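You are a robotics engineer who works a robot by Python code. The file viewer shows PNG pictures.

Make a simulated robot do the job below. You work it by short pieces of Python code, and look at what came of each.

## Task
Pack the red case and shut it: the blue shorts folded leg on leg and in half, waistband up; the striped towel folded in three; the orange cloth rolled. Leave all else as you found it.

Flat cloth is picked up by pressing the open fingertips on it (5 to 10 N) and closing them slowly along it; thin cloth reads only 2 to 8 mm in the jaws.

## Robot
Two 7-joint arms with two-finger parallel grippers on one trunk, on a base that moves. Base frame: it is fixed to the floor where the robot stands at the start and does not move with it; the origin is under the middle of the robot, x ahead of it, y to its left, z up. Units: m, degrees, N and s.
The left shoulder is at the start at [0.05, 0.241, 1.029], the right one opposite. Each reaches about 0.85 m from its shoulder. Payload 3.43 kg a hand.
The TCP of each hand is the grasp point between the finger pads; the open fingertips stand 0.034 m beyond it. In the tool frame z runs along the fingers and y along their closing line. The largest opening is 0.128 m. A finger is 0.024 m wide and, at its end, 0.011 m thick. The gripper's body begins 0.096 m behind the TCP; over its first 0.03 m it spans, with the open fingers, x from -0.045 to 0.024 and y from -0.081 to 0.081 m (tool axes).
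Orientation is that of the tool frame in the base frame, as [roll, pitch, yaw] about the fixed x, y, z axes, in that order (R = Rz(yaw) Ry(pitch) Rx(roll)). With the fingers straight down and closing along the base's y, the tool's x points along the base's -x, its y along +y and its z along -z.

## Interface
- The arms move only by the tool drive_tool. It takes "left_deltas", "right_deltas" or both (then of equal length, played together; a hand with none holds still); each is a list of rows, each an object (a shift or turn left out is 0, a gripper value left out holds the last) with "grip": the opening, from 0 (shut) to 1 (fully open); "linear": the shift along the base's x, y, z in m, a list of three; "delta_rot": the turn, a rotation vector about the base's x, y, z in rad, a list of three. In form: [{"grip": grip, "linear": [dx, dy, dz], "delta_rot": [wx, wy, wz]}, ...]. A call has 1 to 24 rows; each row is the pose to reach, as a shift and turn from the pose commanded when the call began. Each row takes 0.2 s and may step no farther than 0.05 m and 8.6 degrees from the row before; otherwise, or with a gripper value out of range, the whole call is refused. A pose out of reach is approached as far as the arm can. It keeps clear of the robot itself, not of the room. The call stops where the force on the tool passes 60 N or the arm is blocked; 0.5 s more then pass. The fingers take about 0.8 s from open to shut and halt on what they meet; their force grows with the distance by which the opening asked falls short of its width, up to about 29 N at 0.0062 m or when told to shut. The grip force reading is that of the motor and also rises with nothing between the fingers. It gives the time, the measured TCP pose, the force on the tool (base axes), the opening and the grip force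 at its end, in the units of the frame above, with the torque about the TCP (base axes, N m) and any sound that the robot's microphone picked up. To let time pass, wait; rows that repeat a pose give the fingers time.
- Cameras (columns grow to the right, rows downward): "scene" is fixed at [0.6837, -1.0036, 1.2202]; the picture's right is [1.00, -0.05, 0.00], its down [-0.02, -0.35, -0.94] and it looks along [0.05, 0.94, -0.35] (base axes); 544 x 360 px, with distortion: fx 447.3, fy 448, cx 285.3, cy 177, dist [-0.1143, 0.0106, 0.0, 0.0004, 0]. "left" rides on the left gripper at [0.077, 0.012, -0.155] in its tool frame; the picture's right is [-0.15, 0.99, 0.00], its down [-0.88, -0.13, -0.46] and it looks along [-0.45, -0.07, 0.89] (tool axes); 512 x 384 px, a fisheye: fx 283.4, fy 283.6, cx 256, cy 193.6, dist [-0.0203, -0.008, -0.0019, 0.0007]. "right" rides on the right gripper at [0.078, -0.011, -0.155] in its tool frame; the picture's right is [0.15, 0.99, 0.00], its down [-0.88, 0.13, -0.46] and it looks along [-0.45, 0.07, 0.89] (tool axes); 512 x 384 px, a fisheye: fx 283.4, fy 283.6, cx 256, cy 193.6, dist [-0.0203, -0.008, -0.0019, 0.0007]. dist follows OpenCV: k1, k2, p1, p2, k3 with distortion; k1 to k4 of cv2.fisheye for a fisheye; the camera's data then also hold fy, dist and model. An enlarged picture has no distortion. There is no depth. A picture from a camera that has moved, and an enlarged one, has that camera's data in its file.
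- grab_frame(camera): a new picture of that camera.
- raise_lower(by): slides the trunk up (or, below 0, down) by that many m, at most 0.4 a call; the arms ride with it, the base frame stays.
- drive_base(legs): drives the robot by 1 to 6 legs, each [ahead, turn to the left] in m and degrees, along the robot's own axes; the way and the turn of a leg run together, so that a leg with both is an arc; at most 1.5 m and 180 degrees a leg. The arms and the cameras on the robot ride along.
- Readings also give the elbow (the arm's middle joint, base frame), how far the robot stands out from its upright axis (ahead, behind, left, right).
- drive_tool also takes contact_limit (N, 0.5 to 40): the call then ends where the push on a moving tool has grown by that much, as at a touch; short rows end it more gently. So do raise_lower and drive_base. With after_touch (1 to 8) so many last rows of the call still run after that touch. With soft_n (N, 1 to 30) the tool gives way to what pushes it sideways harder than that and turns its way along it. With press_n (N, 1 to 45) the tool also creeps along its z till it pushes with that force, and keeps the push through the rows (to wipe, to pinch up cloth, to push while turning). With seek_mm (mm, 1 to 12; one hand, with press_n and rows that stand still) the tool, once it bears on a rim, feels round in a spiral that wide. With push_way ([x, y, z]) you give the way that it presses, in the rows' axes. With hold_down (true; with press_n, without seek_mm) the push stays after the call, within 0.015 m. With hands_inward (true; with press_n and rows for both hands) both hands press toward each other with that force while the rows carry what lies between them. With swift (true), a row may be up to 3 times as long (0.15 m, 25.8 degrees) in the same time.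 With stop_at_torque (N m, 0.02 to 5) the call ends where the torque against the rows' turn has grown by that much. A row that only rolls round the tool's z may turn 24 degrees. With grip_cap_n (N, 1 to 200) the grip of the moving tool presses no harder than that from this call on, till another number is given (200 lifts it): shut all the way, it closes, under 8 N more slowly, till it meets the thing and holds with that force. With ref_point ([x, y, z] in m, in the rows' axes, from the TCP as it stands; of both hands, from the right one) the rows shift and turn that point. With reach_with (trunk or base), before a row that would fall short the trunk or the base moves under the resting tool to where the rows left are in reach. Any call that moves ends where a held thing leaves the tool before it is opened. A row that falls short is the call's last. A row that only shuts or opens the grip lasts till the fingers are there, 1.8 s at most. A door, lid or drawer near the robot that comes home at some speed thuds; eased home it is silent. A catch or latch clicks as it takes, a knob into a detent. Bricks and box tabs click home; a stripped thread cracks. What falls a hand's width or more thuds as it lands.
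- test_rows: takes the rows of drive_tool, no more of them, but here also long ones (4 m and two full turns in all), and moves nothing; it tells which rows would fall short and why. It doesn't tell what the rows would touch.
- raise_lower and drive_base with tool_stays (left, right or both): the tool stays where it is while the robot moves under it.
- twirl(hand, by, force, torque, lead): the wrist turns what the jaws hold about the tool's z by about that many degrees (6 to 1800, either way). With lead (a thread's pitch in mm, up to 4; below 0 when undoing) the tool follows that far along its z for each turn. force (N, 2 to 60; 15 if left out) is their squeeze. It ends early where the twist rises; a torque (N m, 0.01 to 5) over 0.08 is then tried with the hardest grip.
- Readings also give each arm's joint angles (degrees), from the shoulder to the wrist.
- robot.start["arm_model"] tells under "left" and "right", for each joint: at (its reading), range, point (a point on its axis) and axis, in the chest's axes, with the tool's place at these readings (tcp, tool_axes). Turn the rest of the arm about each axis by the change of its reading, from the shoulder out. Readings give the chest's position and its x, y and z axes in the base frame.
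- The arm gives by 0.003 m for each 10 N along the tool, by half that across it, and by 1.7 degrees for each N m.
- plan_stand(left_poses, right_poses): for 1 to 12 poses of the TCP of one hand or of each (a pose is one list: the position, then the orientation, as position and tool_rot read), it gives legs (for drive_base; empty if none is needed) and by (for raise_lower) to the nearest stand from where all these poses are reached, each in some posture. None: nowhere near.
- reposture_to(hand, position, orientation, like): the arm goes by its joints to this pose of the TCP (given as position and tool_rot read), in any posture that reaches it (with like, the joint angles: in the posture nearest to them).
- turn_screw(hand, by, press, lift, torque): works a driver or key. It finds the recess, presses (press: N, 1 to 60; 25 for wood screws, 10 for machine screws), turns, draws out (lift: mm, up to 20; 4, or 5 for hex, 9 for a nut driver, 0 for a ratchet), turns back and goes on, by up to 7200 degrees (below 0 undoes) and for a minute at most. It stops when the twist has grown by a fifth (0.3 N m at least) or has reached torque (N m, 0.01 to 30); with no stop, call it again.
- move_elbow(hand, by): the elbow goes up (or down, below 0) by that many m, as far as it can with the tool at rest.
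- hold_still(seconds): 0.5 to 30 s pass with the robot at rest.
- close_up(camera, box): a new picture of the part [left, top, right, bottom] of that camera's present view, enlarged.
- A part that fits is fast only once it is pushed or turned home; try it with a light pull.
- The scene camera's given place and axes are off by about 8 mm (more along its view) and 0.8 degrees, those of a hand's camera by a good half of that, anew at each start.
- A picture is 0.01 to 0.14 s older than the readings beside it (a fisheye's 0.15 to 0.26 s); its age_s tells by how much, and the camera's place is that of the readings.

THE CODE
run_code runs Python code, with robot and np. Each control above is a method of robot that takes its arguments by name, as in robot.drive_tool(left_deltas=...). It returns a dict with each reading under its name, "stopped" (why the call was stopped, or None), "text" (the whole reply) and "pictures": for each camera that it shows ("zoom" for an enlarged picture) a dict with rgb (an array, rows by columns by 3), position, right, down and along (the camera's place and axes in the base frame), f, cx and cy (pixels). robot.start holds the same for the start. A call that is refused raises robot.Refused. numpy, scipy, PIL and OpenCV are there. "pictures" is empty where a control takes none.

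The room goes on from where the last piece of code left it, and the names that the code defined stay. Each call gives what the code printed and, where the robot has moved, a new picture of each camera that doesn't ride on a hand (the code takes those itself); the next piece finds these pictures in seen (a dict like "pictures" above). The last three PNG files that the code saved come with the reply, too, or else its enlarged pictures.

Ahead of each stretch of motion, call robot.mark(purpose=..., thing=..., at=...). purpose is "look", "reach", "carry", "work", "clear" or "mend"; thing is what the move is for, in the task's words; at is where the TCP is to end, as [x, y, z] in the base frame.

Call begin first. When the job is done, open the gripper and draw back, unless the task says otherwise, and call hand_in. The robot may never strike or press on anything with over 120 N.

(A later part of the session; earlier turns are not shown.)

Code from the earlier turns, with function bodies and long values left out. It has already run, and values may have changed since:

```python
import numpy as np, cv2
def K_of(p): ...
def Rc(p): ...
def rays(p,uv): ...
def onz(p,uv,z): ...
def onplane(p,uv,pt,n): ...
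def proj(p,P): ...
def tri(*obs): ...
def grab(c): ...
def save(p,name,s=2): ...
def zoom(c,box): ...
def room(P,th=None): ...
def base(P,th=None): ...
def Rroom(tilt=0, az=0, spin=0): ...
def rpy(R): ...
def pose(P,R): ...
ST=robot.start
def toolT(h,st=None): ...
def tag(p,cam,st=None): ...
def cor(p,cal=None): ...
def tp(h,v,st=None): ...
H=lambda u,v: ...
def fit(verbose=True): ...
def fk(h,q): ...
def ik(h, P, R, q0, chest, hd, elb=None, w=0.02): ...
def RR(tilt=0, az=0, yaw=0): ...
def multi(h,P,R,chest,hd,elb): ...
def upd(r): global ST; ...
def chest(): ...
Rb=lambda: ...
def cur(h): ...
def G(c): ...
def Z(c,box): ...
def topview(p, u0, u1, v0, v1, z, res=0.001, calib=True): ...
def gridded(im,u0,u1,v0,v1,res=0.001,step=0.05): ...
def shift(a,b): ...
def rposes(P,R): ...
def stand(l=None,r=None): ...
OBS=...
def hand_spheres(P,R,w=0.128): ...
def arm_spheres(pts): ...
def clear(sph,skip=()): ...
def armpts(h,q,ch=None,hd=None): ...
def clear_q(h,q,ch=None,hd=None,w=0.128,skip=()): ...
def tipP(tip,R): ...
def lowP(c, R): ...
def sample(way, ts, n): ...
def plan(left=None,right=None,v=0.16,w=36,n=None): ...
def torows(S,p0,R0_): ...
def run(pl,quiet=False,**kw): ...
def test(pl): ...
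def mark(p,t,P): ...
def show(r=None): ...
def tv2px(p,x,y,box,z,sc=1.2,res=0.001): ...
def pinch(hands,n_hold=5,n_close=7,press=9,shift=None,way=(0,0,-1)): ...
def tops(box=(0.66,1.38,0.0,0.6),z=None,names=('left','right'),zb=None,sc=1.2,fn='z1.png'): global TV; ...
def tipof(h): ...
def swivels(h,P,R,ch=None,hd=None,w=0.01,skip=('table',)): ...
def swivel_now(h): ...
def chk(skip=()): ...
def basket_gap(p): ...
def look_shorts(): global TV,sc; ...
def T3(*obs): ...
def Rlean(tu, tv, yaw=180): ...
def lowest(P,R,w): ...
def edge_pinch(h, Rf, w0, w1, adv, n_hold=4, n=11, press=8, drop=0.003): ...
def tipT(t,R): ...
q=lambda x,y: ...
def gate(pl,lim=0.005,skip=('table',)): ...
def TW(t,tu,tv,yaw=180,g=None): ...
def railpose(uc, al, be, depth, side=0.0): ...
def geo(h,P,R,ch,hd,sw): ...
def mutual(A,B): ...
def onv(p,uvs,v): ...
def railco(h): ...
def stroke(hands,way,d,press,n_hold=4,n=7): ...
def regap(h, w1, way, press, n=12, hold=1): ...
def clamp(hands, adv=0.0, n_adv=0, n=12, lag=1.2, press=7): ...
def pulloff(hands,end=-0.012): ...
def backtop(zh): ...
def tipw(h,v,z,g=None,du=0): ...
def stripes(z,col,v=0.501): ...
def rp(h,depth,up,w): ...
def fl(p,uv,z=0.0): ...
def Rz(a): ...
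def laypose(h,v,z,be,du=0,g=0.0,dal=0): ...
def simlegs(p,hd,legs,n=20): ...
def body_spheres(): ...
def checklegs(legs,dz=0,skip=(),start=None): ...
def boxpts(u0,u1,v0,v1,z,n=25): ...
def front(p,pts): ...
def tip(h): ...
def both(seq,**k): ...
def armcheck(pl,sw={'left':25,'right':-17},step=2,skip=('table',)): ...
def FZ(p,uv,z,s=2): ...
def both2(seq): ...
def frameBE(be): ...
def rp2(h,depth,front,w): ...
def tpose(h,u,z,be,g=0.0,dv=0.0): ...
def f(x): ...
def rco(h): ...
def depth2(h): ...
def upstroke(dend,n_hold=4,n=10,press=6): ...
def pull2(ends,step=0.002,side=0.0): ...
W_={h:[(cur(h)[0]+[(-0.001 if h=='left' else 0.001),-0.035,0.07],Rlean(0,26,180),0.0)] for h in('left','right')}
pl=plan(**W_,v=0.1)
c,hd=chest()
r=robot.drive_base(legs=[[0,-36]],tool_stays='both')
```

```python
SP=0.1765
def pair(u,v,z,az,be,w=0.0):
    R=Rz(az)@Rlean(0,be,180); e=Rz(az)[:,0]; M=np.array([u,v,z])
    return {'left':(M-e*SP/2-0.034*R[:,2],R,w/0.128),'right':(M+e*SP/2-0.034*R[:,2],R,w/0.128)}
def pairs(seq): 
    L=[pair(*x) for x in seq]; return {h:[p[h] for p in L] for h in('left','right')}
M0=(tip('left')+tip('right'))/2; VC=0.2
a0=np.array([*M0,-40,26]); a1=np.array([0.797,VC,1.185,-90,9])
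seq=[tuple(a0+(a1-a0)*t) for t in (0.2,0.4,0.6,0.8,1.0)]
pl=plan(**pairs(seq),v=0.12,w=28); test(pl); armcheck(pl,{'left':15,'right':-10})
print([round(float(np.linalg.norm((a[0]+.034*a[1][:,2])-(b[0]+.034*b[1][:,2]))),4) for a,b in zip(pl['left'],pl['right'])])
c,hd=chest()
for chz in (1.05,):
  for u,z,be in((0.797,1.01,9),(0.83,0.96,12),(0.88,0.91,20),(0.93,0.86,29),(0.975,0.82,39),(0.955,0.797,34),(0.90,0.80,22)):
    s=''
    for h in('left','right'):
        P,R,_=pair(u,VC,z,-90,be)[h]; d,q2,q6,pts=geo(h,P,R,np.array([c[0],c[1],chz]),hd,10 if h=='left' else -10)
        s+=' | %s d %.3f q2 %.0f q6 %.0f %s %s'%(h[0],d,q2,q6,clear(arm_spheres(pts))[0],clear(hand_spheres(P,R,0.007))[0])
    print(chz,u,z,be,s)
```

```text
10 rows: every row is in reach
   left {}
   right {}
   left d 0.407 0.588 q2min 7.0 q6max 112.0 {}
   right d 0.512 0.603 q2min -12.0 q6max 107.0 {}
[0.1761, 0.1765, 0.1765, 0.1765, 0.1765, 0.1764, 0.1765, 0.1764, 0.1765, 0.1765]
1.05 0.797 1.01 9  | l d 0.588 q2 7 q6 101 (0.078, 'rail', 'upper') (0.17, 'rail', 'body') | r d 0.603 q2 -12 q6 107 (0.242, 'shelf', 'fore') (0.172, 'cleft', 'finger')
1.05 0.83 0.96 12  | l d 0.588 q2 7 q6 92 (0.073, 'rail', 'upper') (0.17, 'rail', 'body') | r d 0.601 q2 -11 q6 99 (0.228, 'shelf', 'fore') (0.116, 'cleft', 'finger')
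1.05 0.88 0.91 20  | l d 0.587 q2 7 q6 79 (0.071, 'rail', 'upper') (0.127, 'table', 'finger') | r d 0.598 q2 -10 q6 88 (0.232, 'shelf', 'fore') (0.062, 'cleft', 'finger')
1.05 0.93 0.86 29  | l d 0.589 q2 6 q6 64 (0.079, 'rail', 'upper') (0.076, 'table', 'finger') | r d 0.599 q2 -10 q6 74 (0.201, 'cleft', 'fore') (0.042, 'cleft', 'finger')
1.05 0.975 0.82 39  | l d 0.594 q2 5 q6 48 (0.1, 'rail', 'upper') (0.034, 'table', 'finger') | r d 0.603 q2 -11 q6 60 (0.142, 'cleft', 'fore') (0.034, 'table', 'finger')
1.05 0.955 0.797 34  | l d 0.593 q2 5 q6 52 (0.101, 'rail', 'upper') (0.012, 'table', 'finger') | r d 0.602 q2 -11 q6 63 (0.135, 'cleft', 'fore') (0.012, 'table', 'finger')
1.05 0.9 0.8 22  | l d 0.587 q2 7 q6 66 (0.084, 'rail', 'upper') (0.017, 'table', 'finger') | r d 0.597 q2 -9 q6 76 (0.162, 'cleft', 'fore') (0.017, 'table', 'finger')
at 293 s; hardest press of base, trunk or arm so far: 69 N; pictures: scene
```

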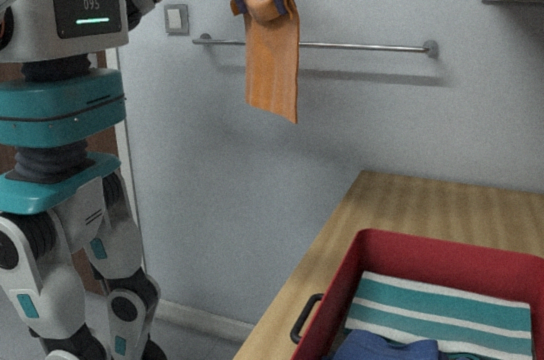

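```python
a1=np.array([0.80,VC,1.185,-90,11]); seq=[tuple(a0+(a1-a0)*t) for t in (0.2,0.4,0.6,0.8,1.0)]
pl=plan(**pairs(seq),v=0.11,w=26)
if gate(pl,0.02):
    mark('carry','orange cloth',pl['right'][-1][0]-[0,0,0.175])
    r=run(pl); chk()
    p,R,pts=armpts('left',ST['left_joint angles']); worst=min(clear([(a-[0,0,dz],r0,n) for a,r0,n in arm_spheres(pts)])[0] for dz in np.linspace(0,0.175,12)); print(worst)
    if worst[0]>0.04 and not r['stopped']:
        r=robot.raise_lower(by=-0.175); show(r); chk(); print(tip('left'),tip('right'))
        zs=Z('scene',[280,50,460,230]); save(zs,'a.png',2); l=Z('left',[0,190,512,198]); r_=Z('right',[0,190,512,198]); save(l,'b.png',1.5); save(r_,'c.png',1.5)
```

```text
NOTE: None ["left joints allow a turn about the tool's z of: [100.0, -240.0]", "right joints allow a turn about the tool's z of: [30.0, -300.0]", 'hardest press of base, trunk or arm so far: 69 N']
t 295.7 chest [0.194 0.058 1.224] hd 7.5
  l [0.7935 0.2878 1.2184] z [ 0.19  0.   -0.98] x [ 0. -1. -0.] F [-0.6  2.3  1.5] w 0.0062 gf 11.9 elb [0.483 0.39  1.353] q [115  13 -95  44 -78  98 -66]
  r [0.7932 0.1115 1.2184] z [ 0.19  0.   -0.98] x [-0. -1. -0.] F [0.1 1.6 2.3] w 0.0051 gf 28.8 elb [ 0.55  -0.084  1.337] q [111  -6 -79  32 -94 104 136]
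   left swivel,d (9, 0.581) [(0.146, 'wall', 'upper'), (0.158, 'brk1', 'upper'), (0.161, 'rail', 'upper')]
   right swivel,d (-2, 0.597) [(0.192, 'shelf', 'body'), (0.329, 'cleft', 'finger'), (0.331, 'cfront', 'finger')]
(0.067, 'rail', 'upper')
NOTE: None ['hardest press of base, trunk or arm so far: 69 N']
t 298.5 chest [0.194 0.059 1.049] hd 7.5
  l [0.7931 0.2879 1.0443] z [ 0.19  0.   -0.98] x [ 0. -1. -0.] F [-0.5  2.2  1.5] w 0.0062 gf 11.8 elb [0.482 0.389 1.18 ] q [116  13 -97  44 -77  97 -66]
  r [0.7933 0.1118 1.0442] z [ 0.19  0.   -0.98] x [ 0. -1. -0.] F [0.7 0.9 1.8] w 0.0051 gf 28.9 elb [ 0.549 -0.082  1.162] q [111  -7 -78  32 -95 104 136]
   left swivel,d (10, 0.581) [(0.068, 'rail', 'upper'), (0.114, 'brk1', 'upper'), (0.147, 'wall', 'upper')]
   right swivel,d (-3, 0.598) [(0.172, 'cleft', 'finger'), (0.175, 'cfront', 'finger'), (0.212, 'shelf', 'body')]
[0.7997 0.2879 1.0109] [0.7998 0.1119 1.0108]
at 299 s; hardest press of base, trunk or arm so far: 69 N; pictures: scene, a.png, b.png, c.png
```

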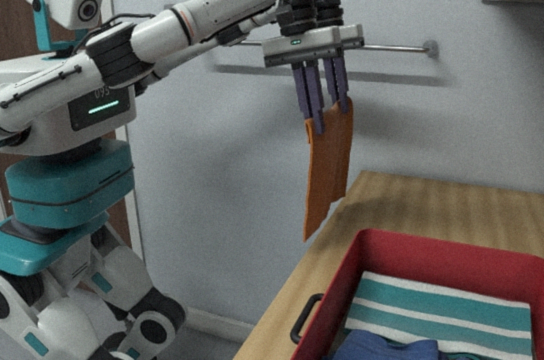

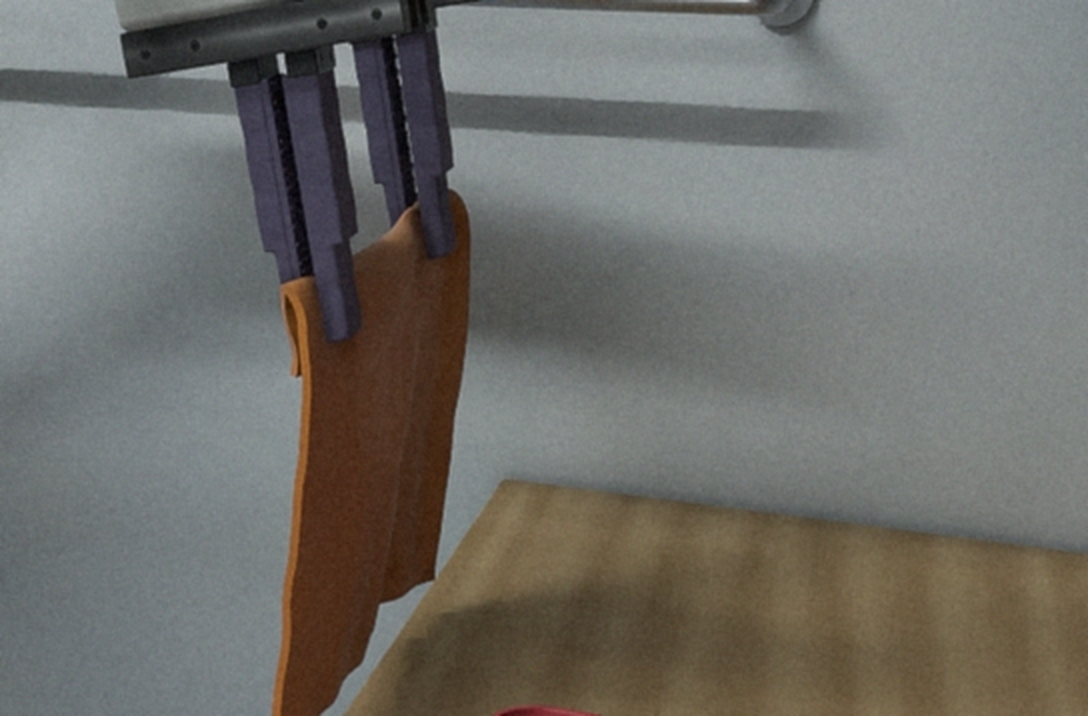

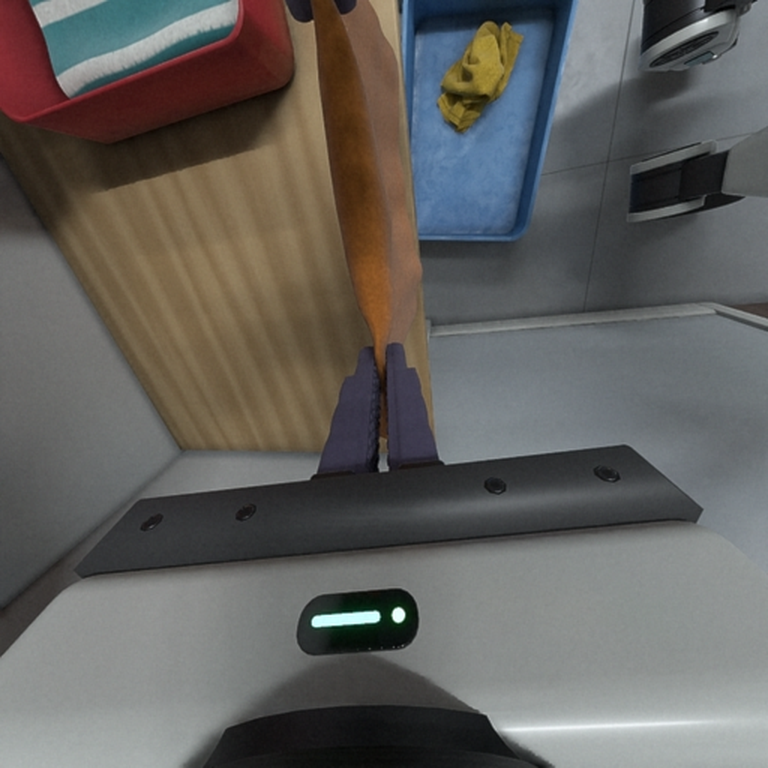

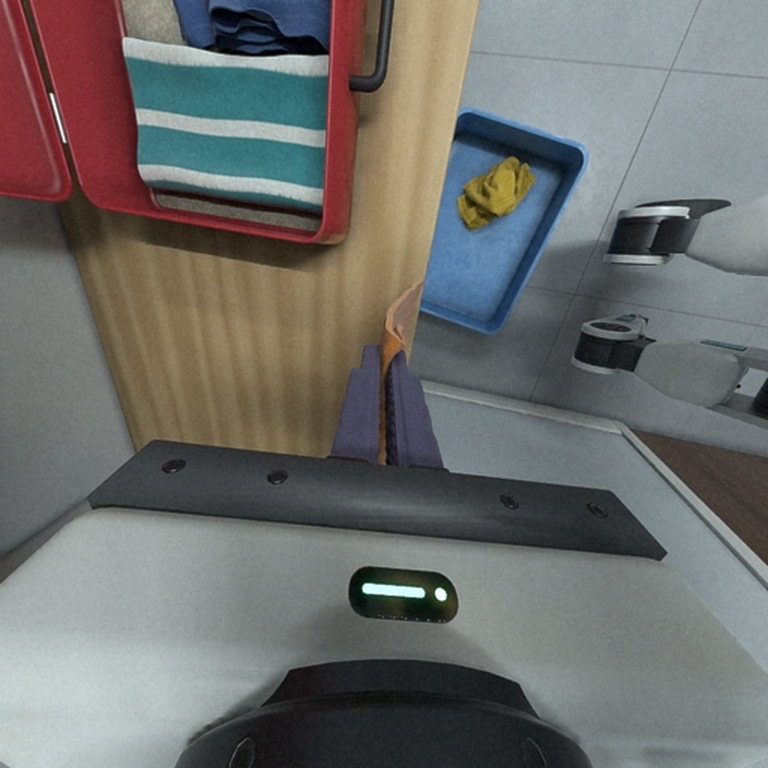

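```python
zs=Z('scene',[270,110,430,260]); save(zs,'a.png',2); r_=Z('right',[200,80,360,240]); save(r_,'c.png',1.5)
s=G('scene'); print(onv(s,np.array([[305,240.5]]),0.072), onv(s,np.array([[345,196]]),0.328))
```

```text
[[0.7926 0.072  0.8109]] [[0.8048 0.328  0.7997]]
at 299 s; hardest press of base, trunk or arm so far: 69 N; pictures: a.png, c.png
```

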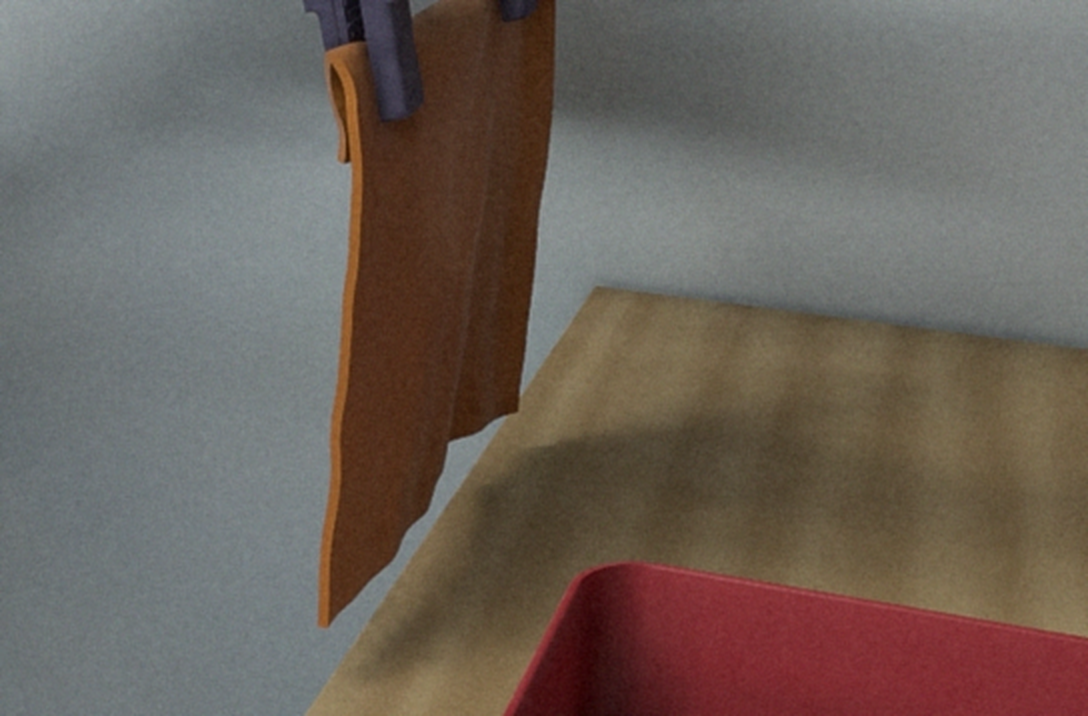

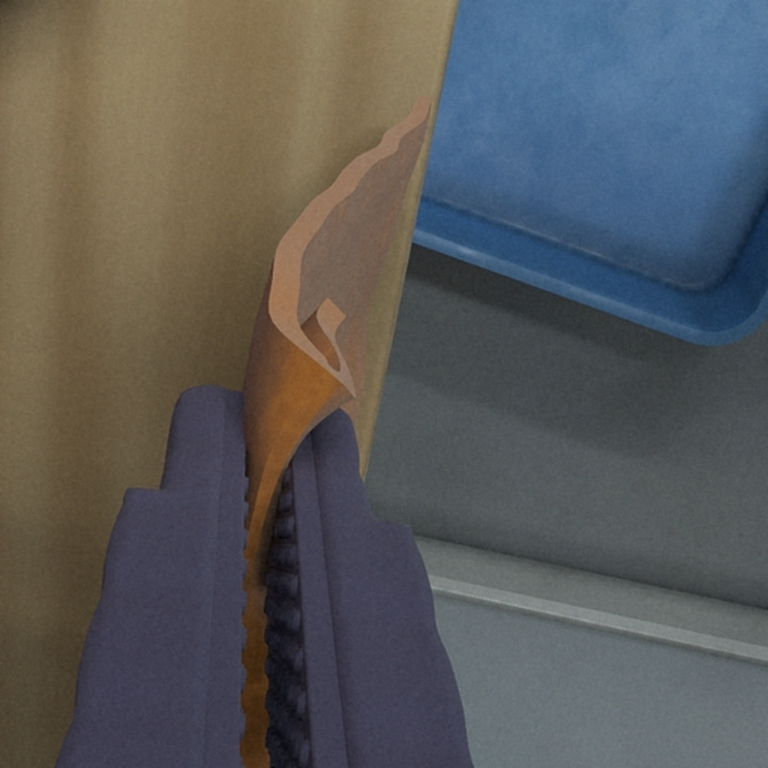

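```python
seq=[(0.81,VC,0.99,-90,12),(0.838,VC,0.968,-90,16),(0.885,VC,0.915,-90,22),(0.932,VC,0.863,-90,30),(0.974,VC,0.822,-90,39)]
pl=plan(**pairs(seq),v=0.07,w=20); test(pl); armcheck(pl,{'left':10,'right':-5})
if gate(pl,0.02):
    mark('work','orange cloth',pl['right'][-1][0])
    r=run(pl); chk(); print(tip('left'),tip('right'))
    zs=Z('scene',[320,130,480,260]); save(zs,'a.png',2); l=Z('left',[0,190,512,198]); r_=Z('right',[156,44,456,294]); save(l,'b.png',2); save(r_,'c.png',2)
```

```text
19 rows: every row is in reach
   left {'table': (0.038, 'finger', 18)}
   right {'table': (0.038, 'finger', 18)}
   left d 0.578 0.592 q2min 5.0 q6max 97.0 {}
   right d 0.593 0.602 q2min -11.0 q6max 104.0 {}
NOTE: None ["left joints allow a turn about the tool's z of: [100.0, -230.0]", "right joints allow a turn about the tool's z of: [30.0, -310.0]", 'hardest press of base, trunk or arm so far: 69 N']
t 303.5 chest [0.194 0.059 1.049] hd 7.5
  l [0.9524 0.288  0.8476] z [ 0.63 -0.   -0.78] x [-0.01 -1.    0.  ] F [-1.5  4.3  0. ] w 0.0062 gf 12.4 elb [0.516 0.371 1.056] q [  92    9 -102   36  -95   49  -64]
  r [0.9526 0.1115 0.8476] z [ 0.63 -0.   -0.78] x [-0. -1.  0.] F [-0.7  1.4  3. ] w 0.0051 gf 28.9 elb [ 0.568 -0.073  1.043] q [  89   -8  -94   27 -116   60  140]
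   left swivel,d (12, 0.592) [(0.035, 'table', 'finger'), (0.096, 'rail', 'upper'), (0.136, 'brk1', 'upper')]
   right swivel,d (3, 0.603) [(0.035, 'table', 'finger'), (0.043, 'cleft', 'finger'), (0.051, 'cfront', 'finger')]
[0.9737 0.2879 0.8211] [0.9739 0.1114 0.8212]
at 303 s; hardest press of base, trunk or arm so far: 69 N; pictures: scene, a.png, b.png, c.png
```

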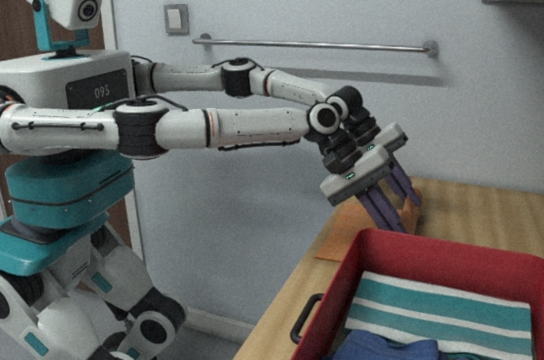

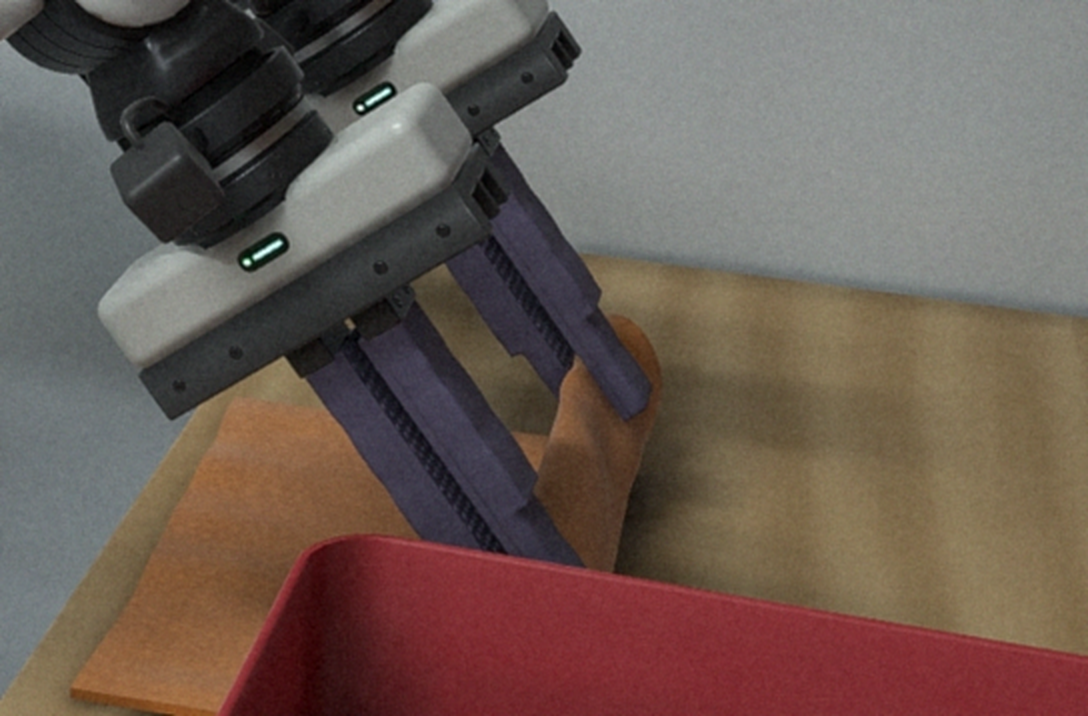

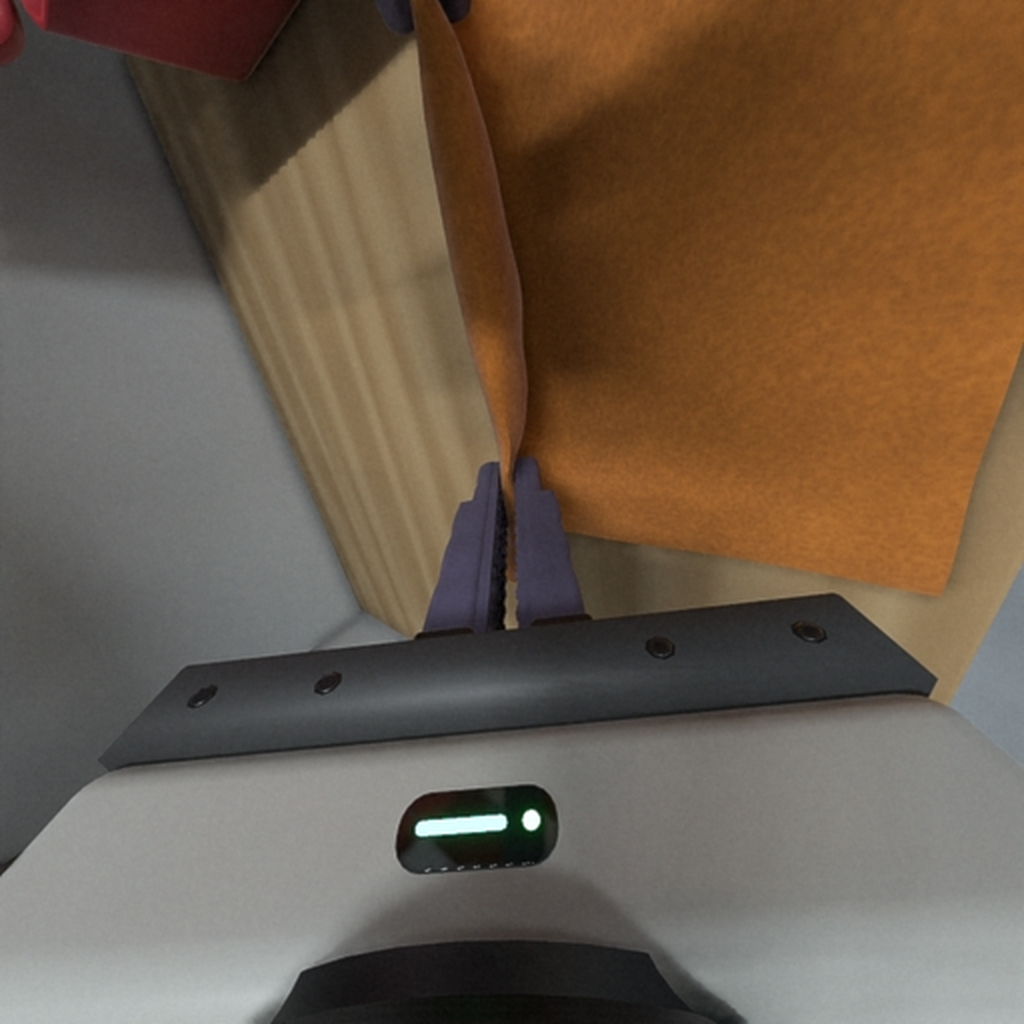

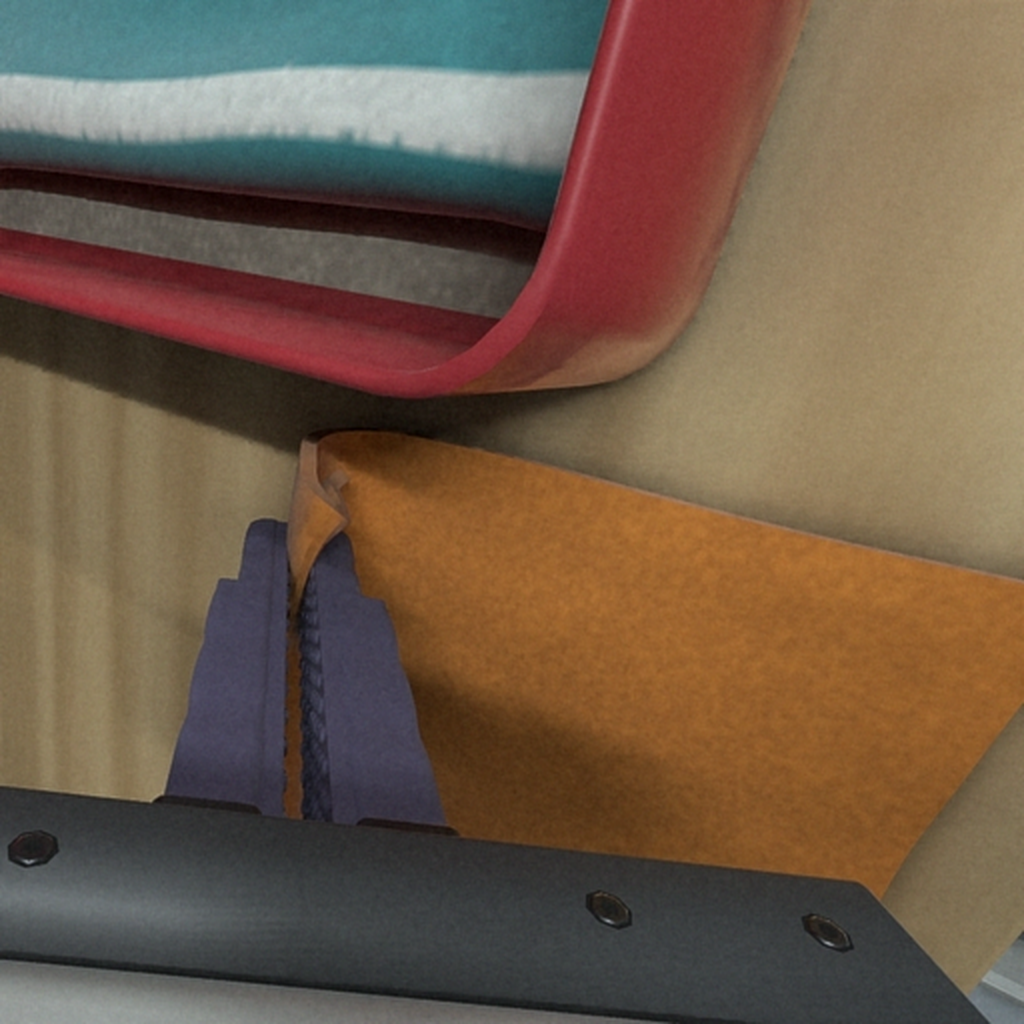

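```python
print('hem',FZ(l,[[944,596],[1020,350]],0.783))
pl=plan(**pairs([(0.976,VC,0.7975,-90,39)]),v=0.04,w=20); test(pl)
if gate(pl,0.02):
    mark('work','orange cloth',pl['right'][-1][0])
    r=run(pl); chk(); print(tip('left'),tip('right'))
    zs=Z('scene',[370,170,450,240]); save(zs,'a.png',2); l=Z('left',[130,0,390,300]); r_=Z('right',[186,104,346,264]); save(l,'b.png',1.5); save(r_,'c.png',2)
```

```text
hem [[0.8081 0.3265 0.783 ]
 [0.8134 0.2431 0.783 ]]
3 rows: every row is in reach
   left {'table': (0.013, 'finger', 2)}
   right {'table': (0.013, 'finger', 2)}
NOTE: None ["left joints allow a turn about the tool's z of: [100.0, -230.0]", "right joints allow a turn about the tool's z of: [30.0, -310.0]", 'hardest press of base, trunk or arm so far: 69 N']
t 305.3 chest [0.194 0.059 1.049] hd 7.5
  l [0.9547 0.2884 0.8233] z [ 0.63  0.   -0.78] x [ 0. -1. -0.] F [-1.5  2.1  1.6] w 0.0062 gf 12.1 elb [0.517 0.365 1.042] q [  90    8 -103   34  -96   46  -64]
  r [0.9557 0.1115 0.8246] z [ 0.63 -0.   -0.78] x [-0. -1.  0.] F [-1.2  2.3  2. ] w 0.0051 gf 28.9 elb [ 0.563 -0.062  1.03 ] q [  87  -10  -94   22 -116   57  139]
   left swivel,d (12, 0.595) [(0.011, 'table', 'finger'), (0.108, 'rail', 'upper'), (0.141, 'brk1', 'upper')]
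   right swivel,d (3, 0.607) [(0.012, 'table', 'finger'), (0.043, 'cleft', 'finger'), (0.049, 'cfront', 'finger')]
[0.9761 0.2885 0.7969] [0.9771 0.1115 0.7982]
at 305 s; hardest press of base, trunk or arm so far: 69 N; pictures: scene, a.png, b.png, c.png
```

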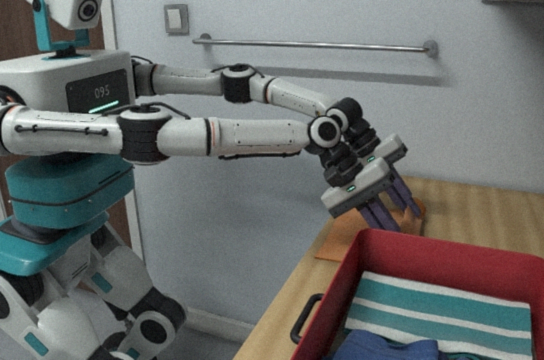

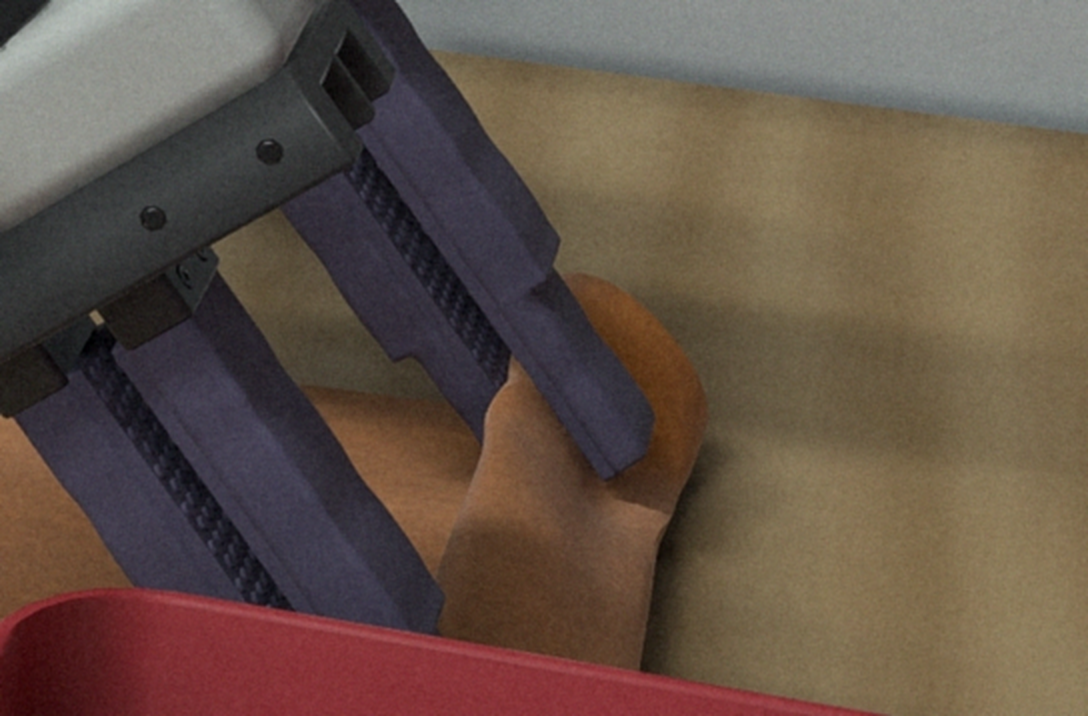

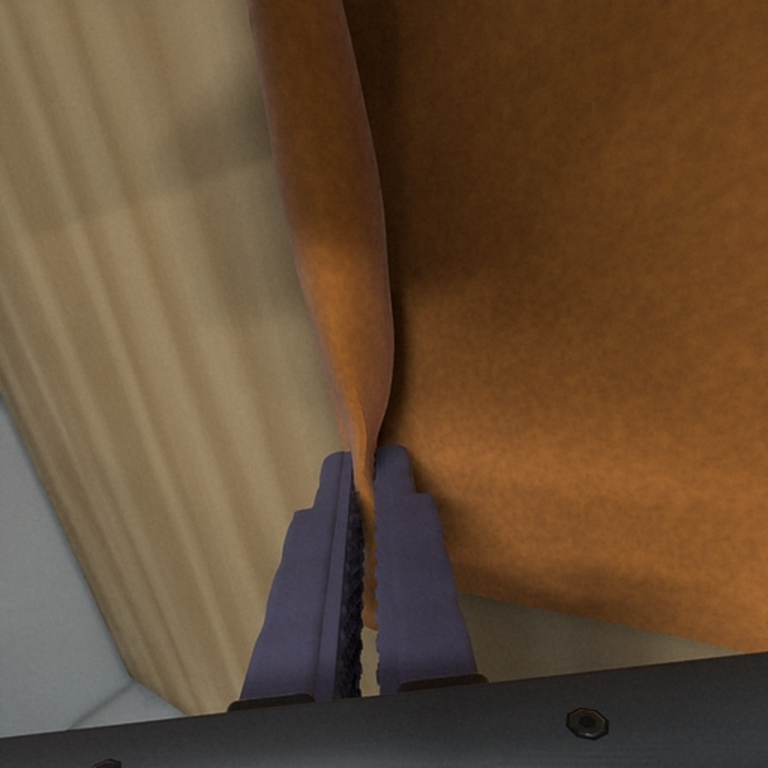

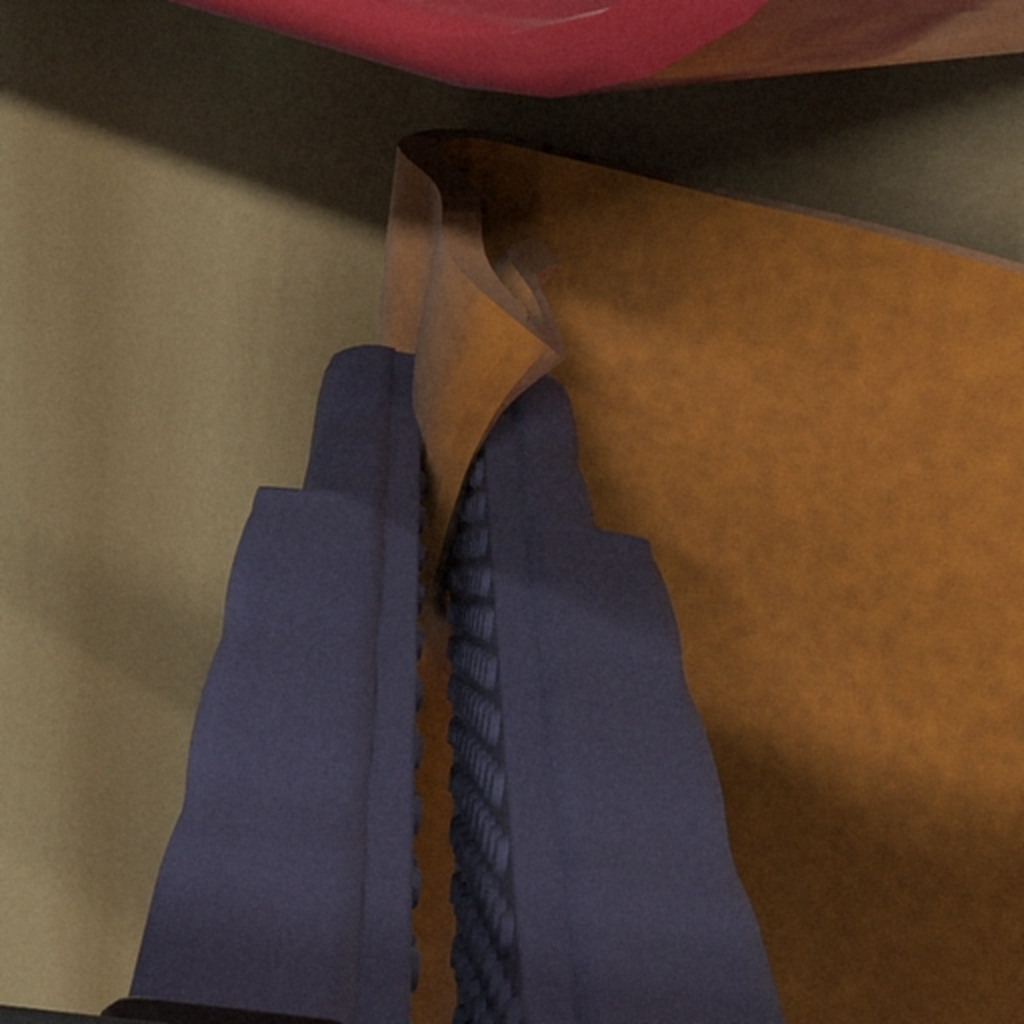

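```python
pl=plan(**pairs([(0.975,VC,0.799,-90,38.7,0.013),(0.968,VC,0.803,-90,37,0.024),(0.946,VC,0.802,-90,32.5,0.025)]),v=0.025,w=10); test(pl); armcheck(pl,{'left':12,'right':3})
if gate(pl,0.02):
    mark('work','orange cloth',pl['right'][-1][0])
    r=run(pl); chk(); print(tip('left'),tip('right'))
    zs=Z('scene',[370,170,450,240]); save(zs,'a.png',2); l=Z('left',[130,0,390,300]); r_=Z('right',[176,104,336,264]); save(l,'b.png',1.5); save(r_,'c.png',2)
```

```text
6 rows: every row is in reach
   left {'table': (0.011, 'finger', 0)}
   right {'table': (0.011, 'finger', 0)}
   left d 0.589 0.596 q2min 4.0 q6max 54.0 {}
   right d 0.599 0.604 q2min -12.0 q6max 63.0 {}
NOTE: None ["left joints allow a turn about the tool's z of: [100.0, -230.0]", "right joints allow a turn about the tool's z of: [30.0, -310.0]", 'hardest press of base, trunk or arm so far: 69 N']
t 306.9 chest [0.194 0.058 1.049] hd 7.5
  l [0.9281 0.2885 0.8311] z [ 0.54  0.   -0.84] x [ 0. -1.  0.] F [-0.8  2.6  1. ] w 0.0242 gf 0.1 elb [0.515 0.376 1.056] q [  92   10 -102   39  -93   54  -64]
  r [0.9279 0.1121 0.8306] z [ 0.54  0.   -0.84] x [-0. -1. -0.] F [-0.1  2.2  2.3] w 0.0242 gf 0.0 elb [ 0.571 -0.082  1.04 ] q [  88   -6  -92   30 -114   65  140]
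   left swivel,d (12, 0.589) [(0.013, 'table', 'finger'), (0.091, 'rail', 'upper'), (0.133, 'brk1', 'upper')]
   right swivel,d (1, 0.599) [(0.012, 'table', 'finger'), (0.043, 'cleft', 'finger'), (0.05, 'cfront', 'finger')]
[0.9464 0.2886 0.8024] [0.9463 0.1121 0.802 ]
at 307 s; hardest press of base, trunk or arm so far: 69 N; pictures: scene, a.png, b.png, c.png
```

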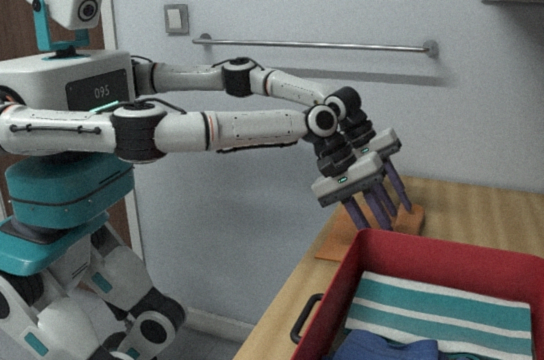

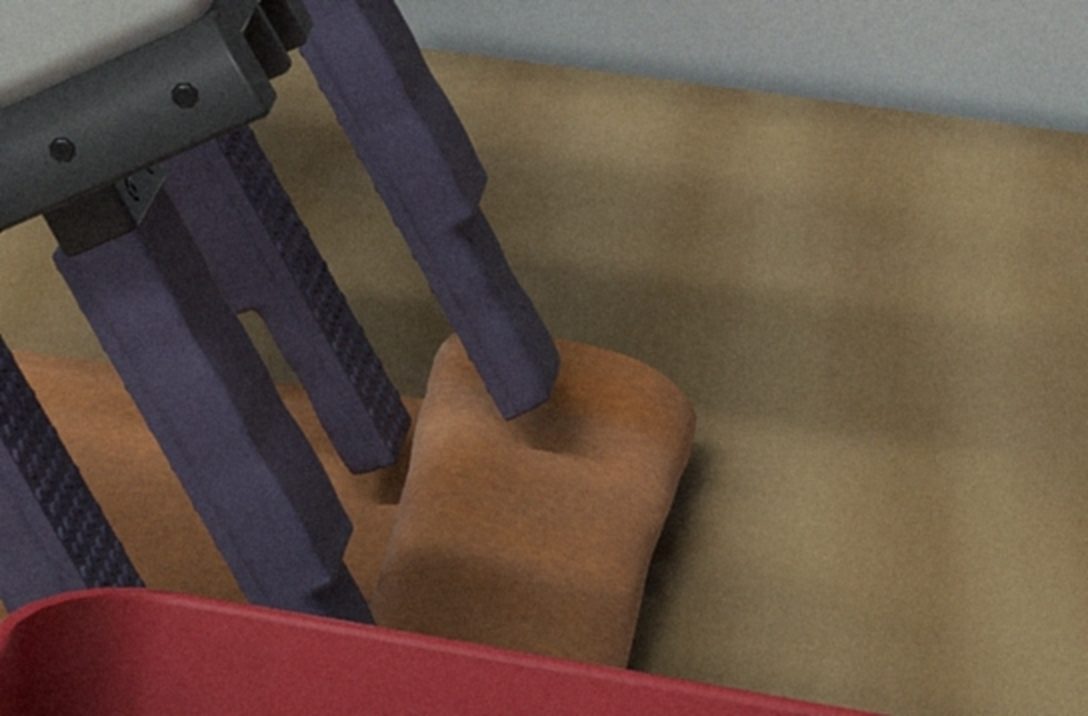

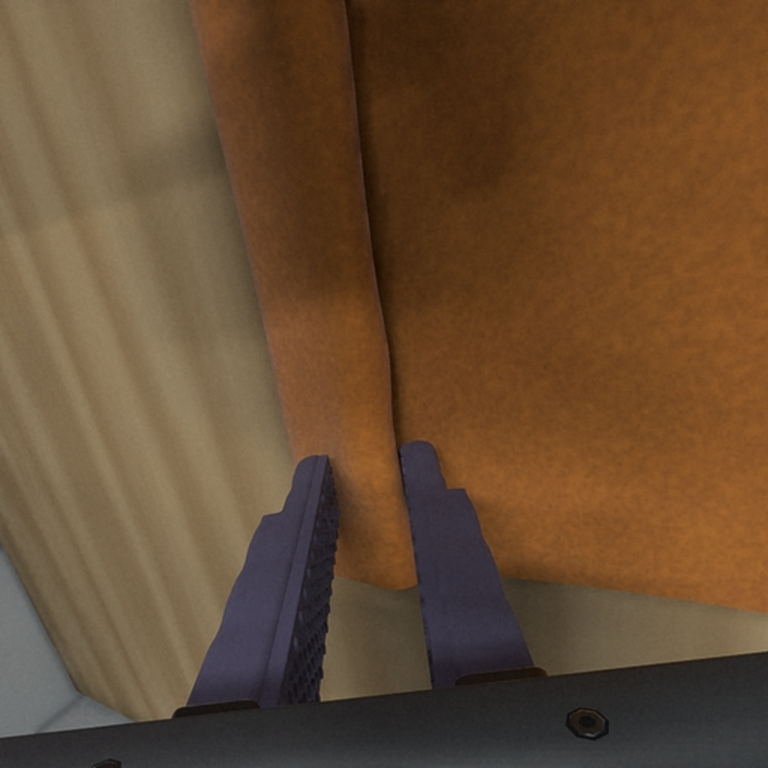

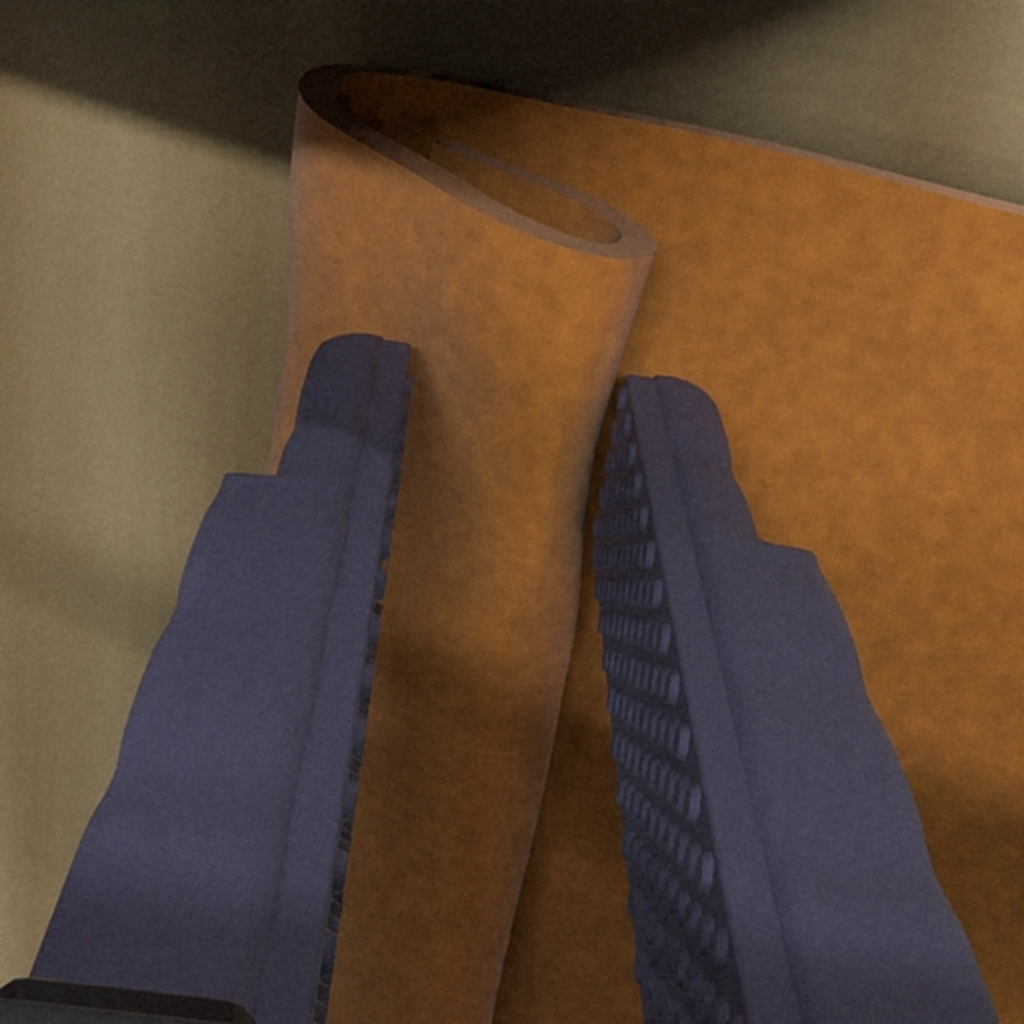

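```python
print('base edge',FZ(r_,[[700,125],[1000,213]],0.7832))
for v in (0.072,0.076): print(v,onv(r_,np.array([[299,85],[657,250],[400,175],[500,225],[590,255],[435,143],[560,185],[350,66]])/2,v)[:,[0,2]].round(4).tolist())
print('left end',onv(zs,np.array([[694,420],[450,337],[560,341],[640,362]])/2,0.327)[:,[0,2]].round(4).tolist())
print('left cam rear',FZ(l,[[190,0],[245,220],[290,440]],0.795,1.5),'front',FZ(l,[[345,0],[372,230],[398,440]],0.79,1.5))
```

```text
base edge [[0.937  0.0743 0.7832]
 [0.9002 0.0751 0.7832]]
0.072 [[0.9639, 0.8245], [0.9115, 0.8427], [0.9368, 0.8439], [0.923, 0.8489], [0.9141, 0.8493], [0.9421, 0.8309], [0.9271, 0.8324], [0.9677, 0.8108]]
0.076 [[0.9757, 0.8094], [0.9177, 0.8296], [0.9457, 0.8309], [0.9304, 0.8364], [0.9206, 0.8368], [0.9516, 0.8165], [0.9349, 0.8182], [0.9798, 0.7943]]
left end [[0.9916, 0.7922], [0.9375, 0.8033], [0.9613, 0.8063], [0.9787, 0.8041]]
left cam rear [[0.984  0.1459 0.795 ]
 [0.9823 0.2017 0.795 ]
 [0.9851 0.2778 0.795 ]] front [[0.936  0.1589 0.79  ]
 [0.9375 0.2111 0.79  ]
 [0.9389 0.2773 0.79  ]]
at 307 s; hardest press of base, trunk or arm so far: 69 N; pictures: none, as the robot has not moved
```

```python
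def leanfor(u,wr=0.797): return float(np.degrees(np.arcsin(np.clip((u-wr)/0.27,0.0,1))))
def fp(u,zc,w=0.002,wr=0.797):
    # closed fingertips with their lowest corner at (u, zc)
    be=leanfor(u+0.006,wr); b=np.radians(be); a=w/2+0.008
    be=leanfor(u+a*np.cos(b),wr); b=np.radians(be)
    return (u+a*np.cos(b)*(1 if be>3 else 0),VC,zc+a*np.sin(b),-90,be,w)
seq=[(0.941,VC,0.826,-90,32,0.02),fp(0.965,0.818,0.006),fp(0.978,0.811),fp(0.977,0.7965),fp(0.966,0.7955),fp(0.924,0.7955)]
print(np.round(seq,3))
pl=plan(**pairs(seq),v=0.045,w=14); test(pl); armcheck(pl,{'left':12,'right':3})
def look():
    global zs,l,r_
    zs=Z('scene',[340,170,440,250]); save(zs,'a.png',2); l=Z('left',[130,0,390,300]); r_=Z('right',[166,94,346,274]); save(l,'b.png',1.5); save(r_,'c.png',2)
if gate(pl,0.02):
    mark('work','orange cloth',pl['right'][-1][0])
    r=run(pl); chk(); print(tip('left'),tip('right')); look()
```

```text
[[  0.941   0.2     0.826 -90.     32.      0.02 ]
 [  0.973   0.2     0.825 -90.     40.797   0.006]
 [  0.984   0.2     0.817 -90.     43.981   0.002]
 [  0.984   0.2     0.803 -90.     43.696   0.002]
 [  0.973   0.2     0.801 -90.     40.64    0.002]
 [  0.932   0.2     0.8   -90.     29.959   0.002]]
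15 rows: every row is in reach
   left {'table': (0.016, 'finger', 10)}
   right {'table': (0.016, 'finger', 10)}
   left d 0.582 0.588 q2min 7.0 q6max 57.0 {}
   right d 0.593 0.598 q2min -9.0 q6max 66.0 {}
NOTE: None ["left joints allow a turn about the tool's z of: [110.0, -230.0]", "right joints allow a turn about the tool's z of: [30.0, -310.0]", 'hardest press of base, trunk or arm so far: 69 N']
t 310.3 chest [0.194 0.059 1.049] hd 7.5
  l [0.9143 0.2887 0.8297] z [ 0.5  -0.   -0.87] x [-0. -1.  0.] F [-1.5  1.9  0.7] w 0.0 gf 21.8 elb [0.512 0.385 1.059] q [  93   12 -102   42  -93   57  -63]
  r [0.9153 0.1116 0.8295] z [ 0.5   0.01 -0.87] x [-0.   -1.   -0.01] F [0.8 2.  1.4] w 0.0 gf 22.5 elb [ 0.572 -0.087  1.042] q [  89   -5  -91   32 -112   68  140]
   left swivel,d (11, 0.583) [(0.018, 'table', 'finger'), (0.08, 'rail', 'upper'), (0.127, 'brk1', 'upper')]
   right swivel,d (0, 0.597) [(0.018, 'table', 'finger'), (0.043, 'cleft', 'finger'), (0.049, 'cfront', 'finger')]
[0.9313 0.2885 0.8003] [0.9321 0.1117 0.8   ]
at 310 s; hardest press of base, trunk or arm so far: 69 N; pictures: scene, a.png, b.png, c.png
```

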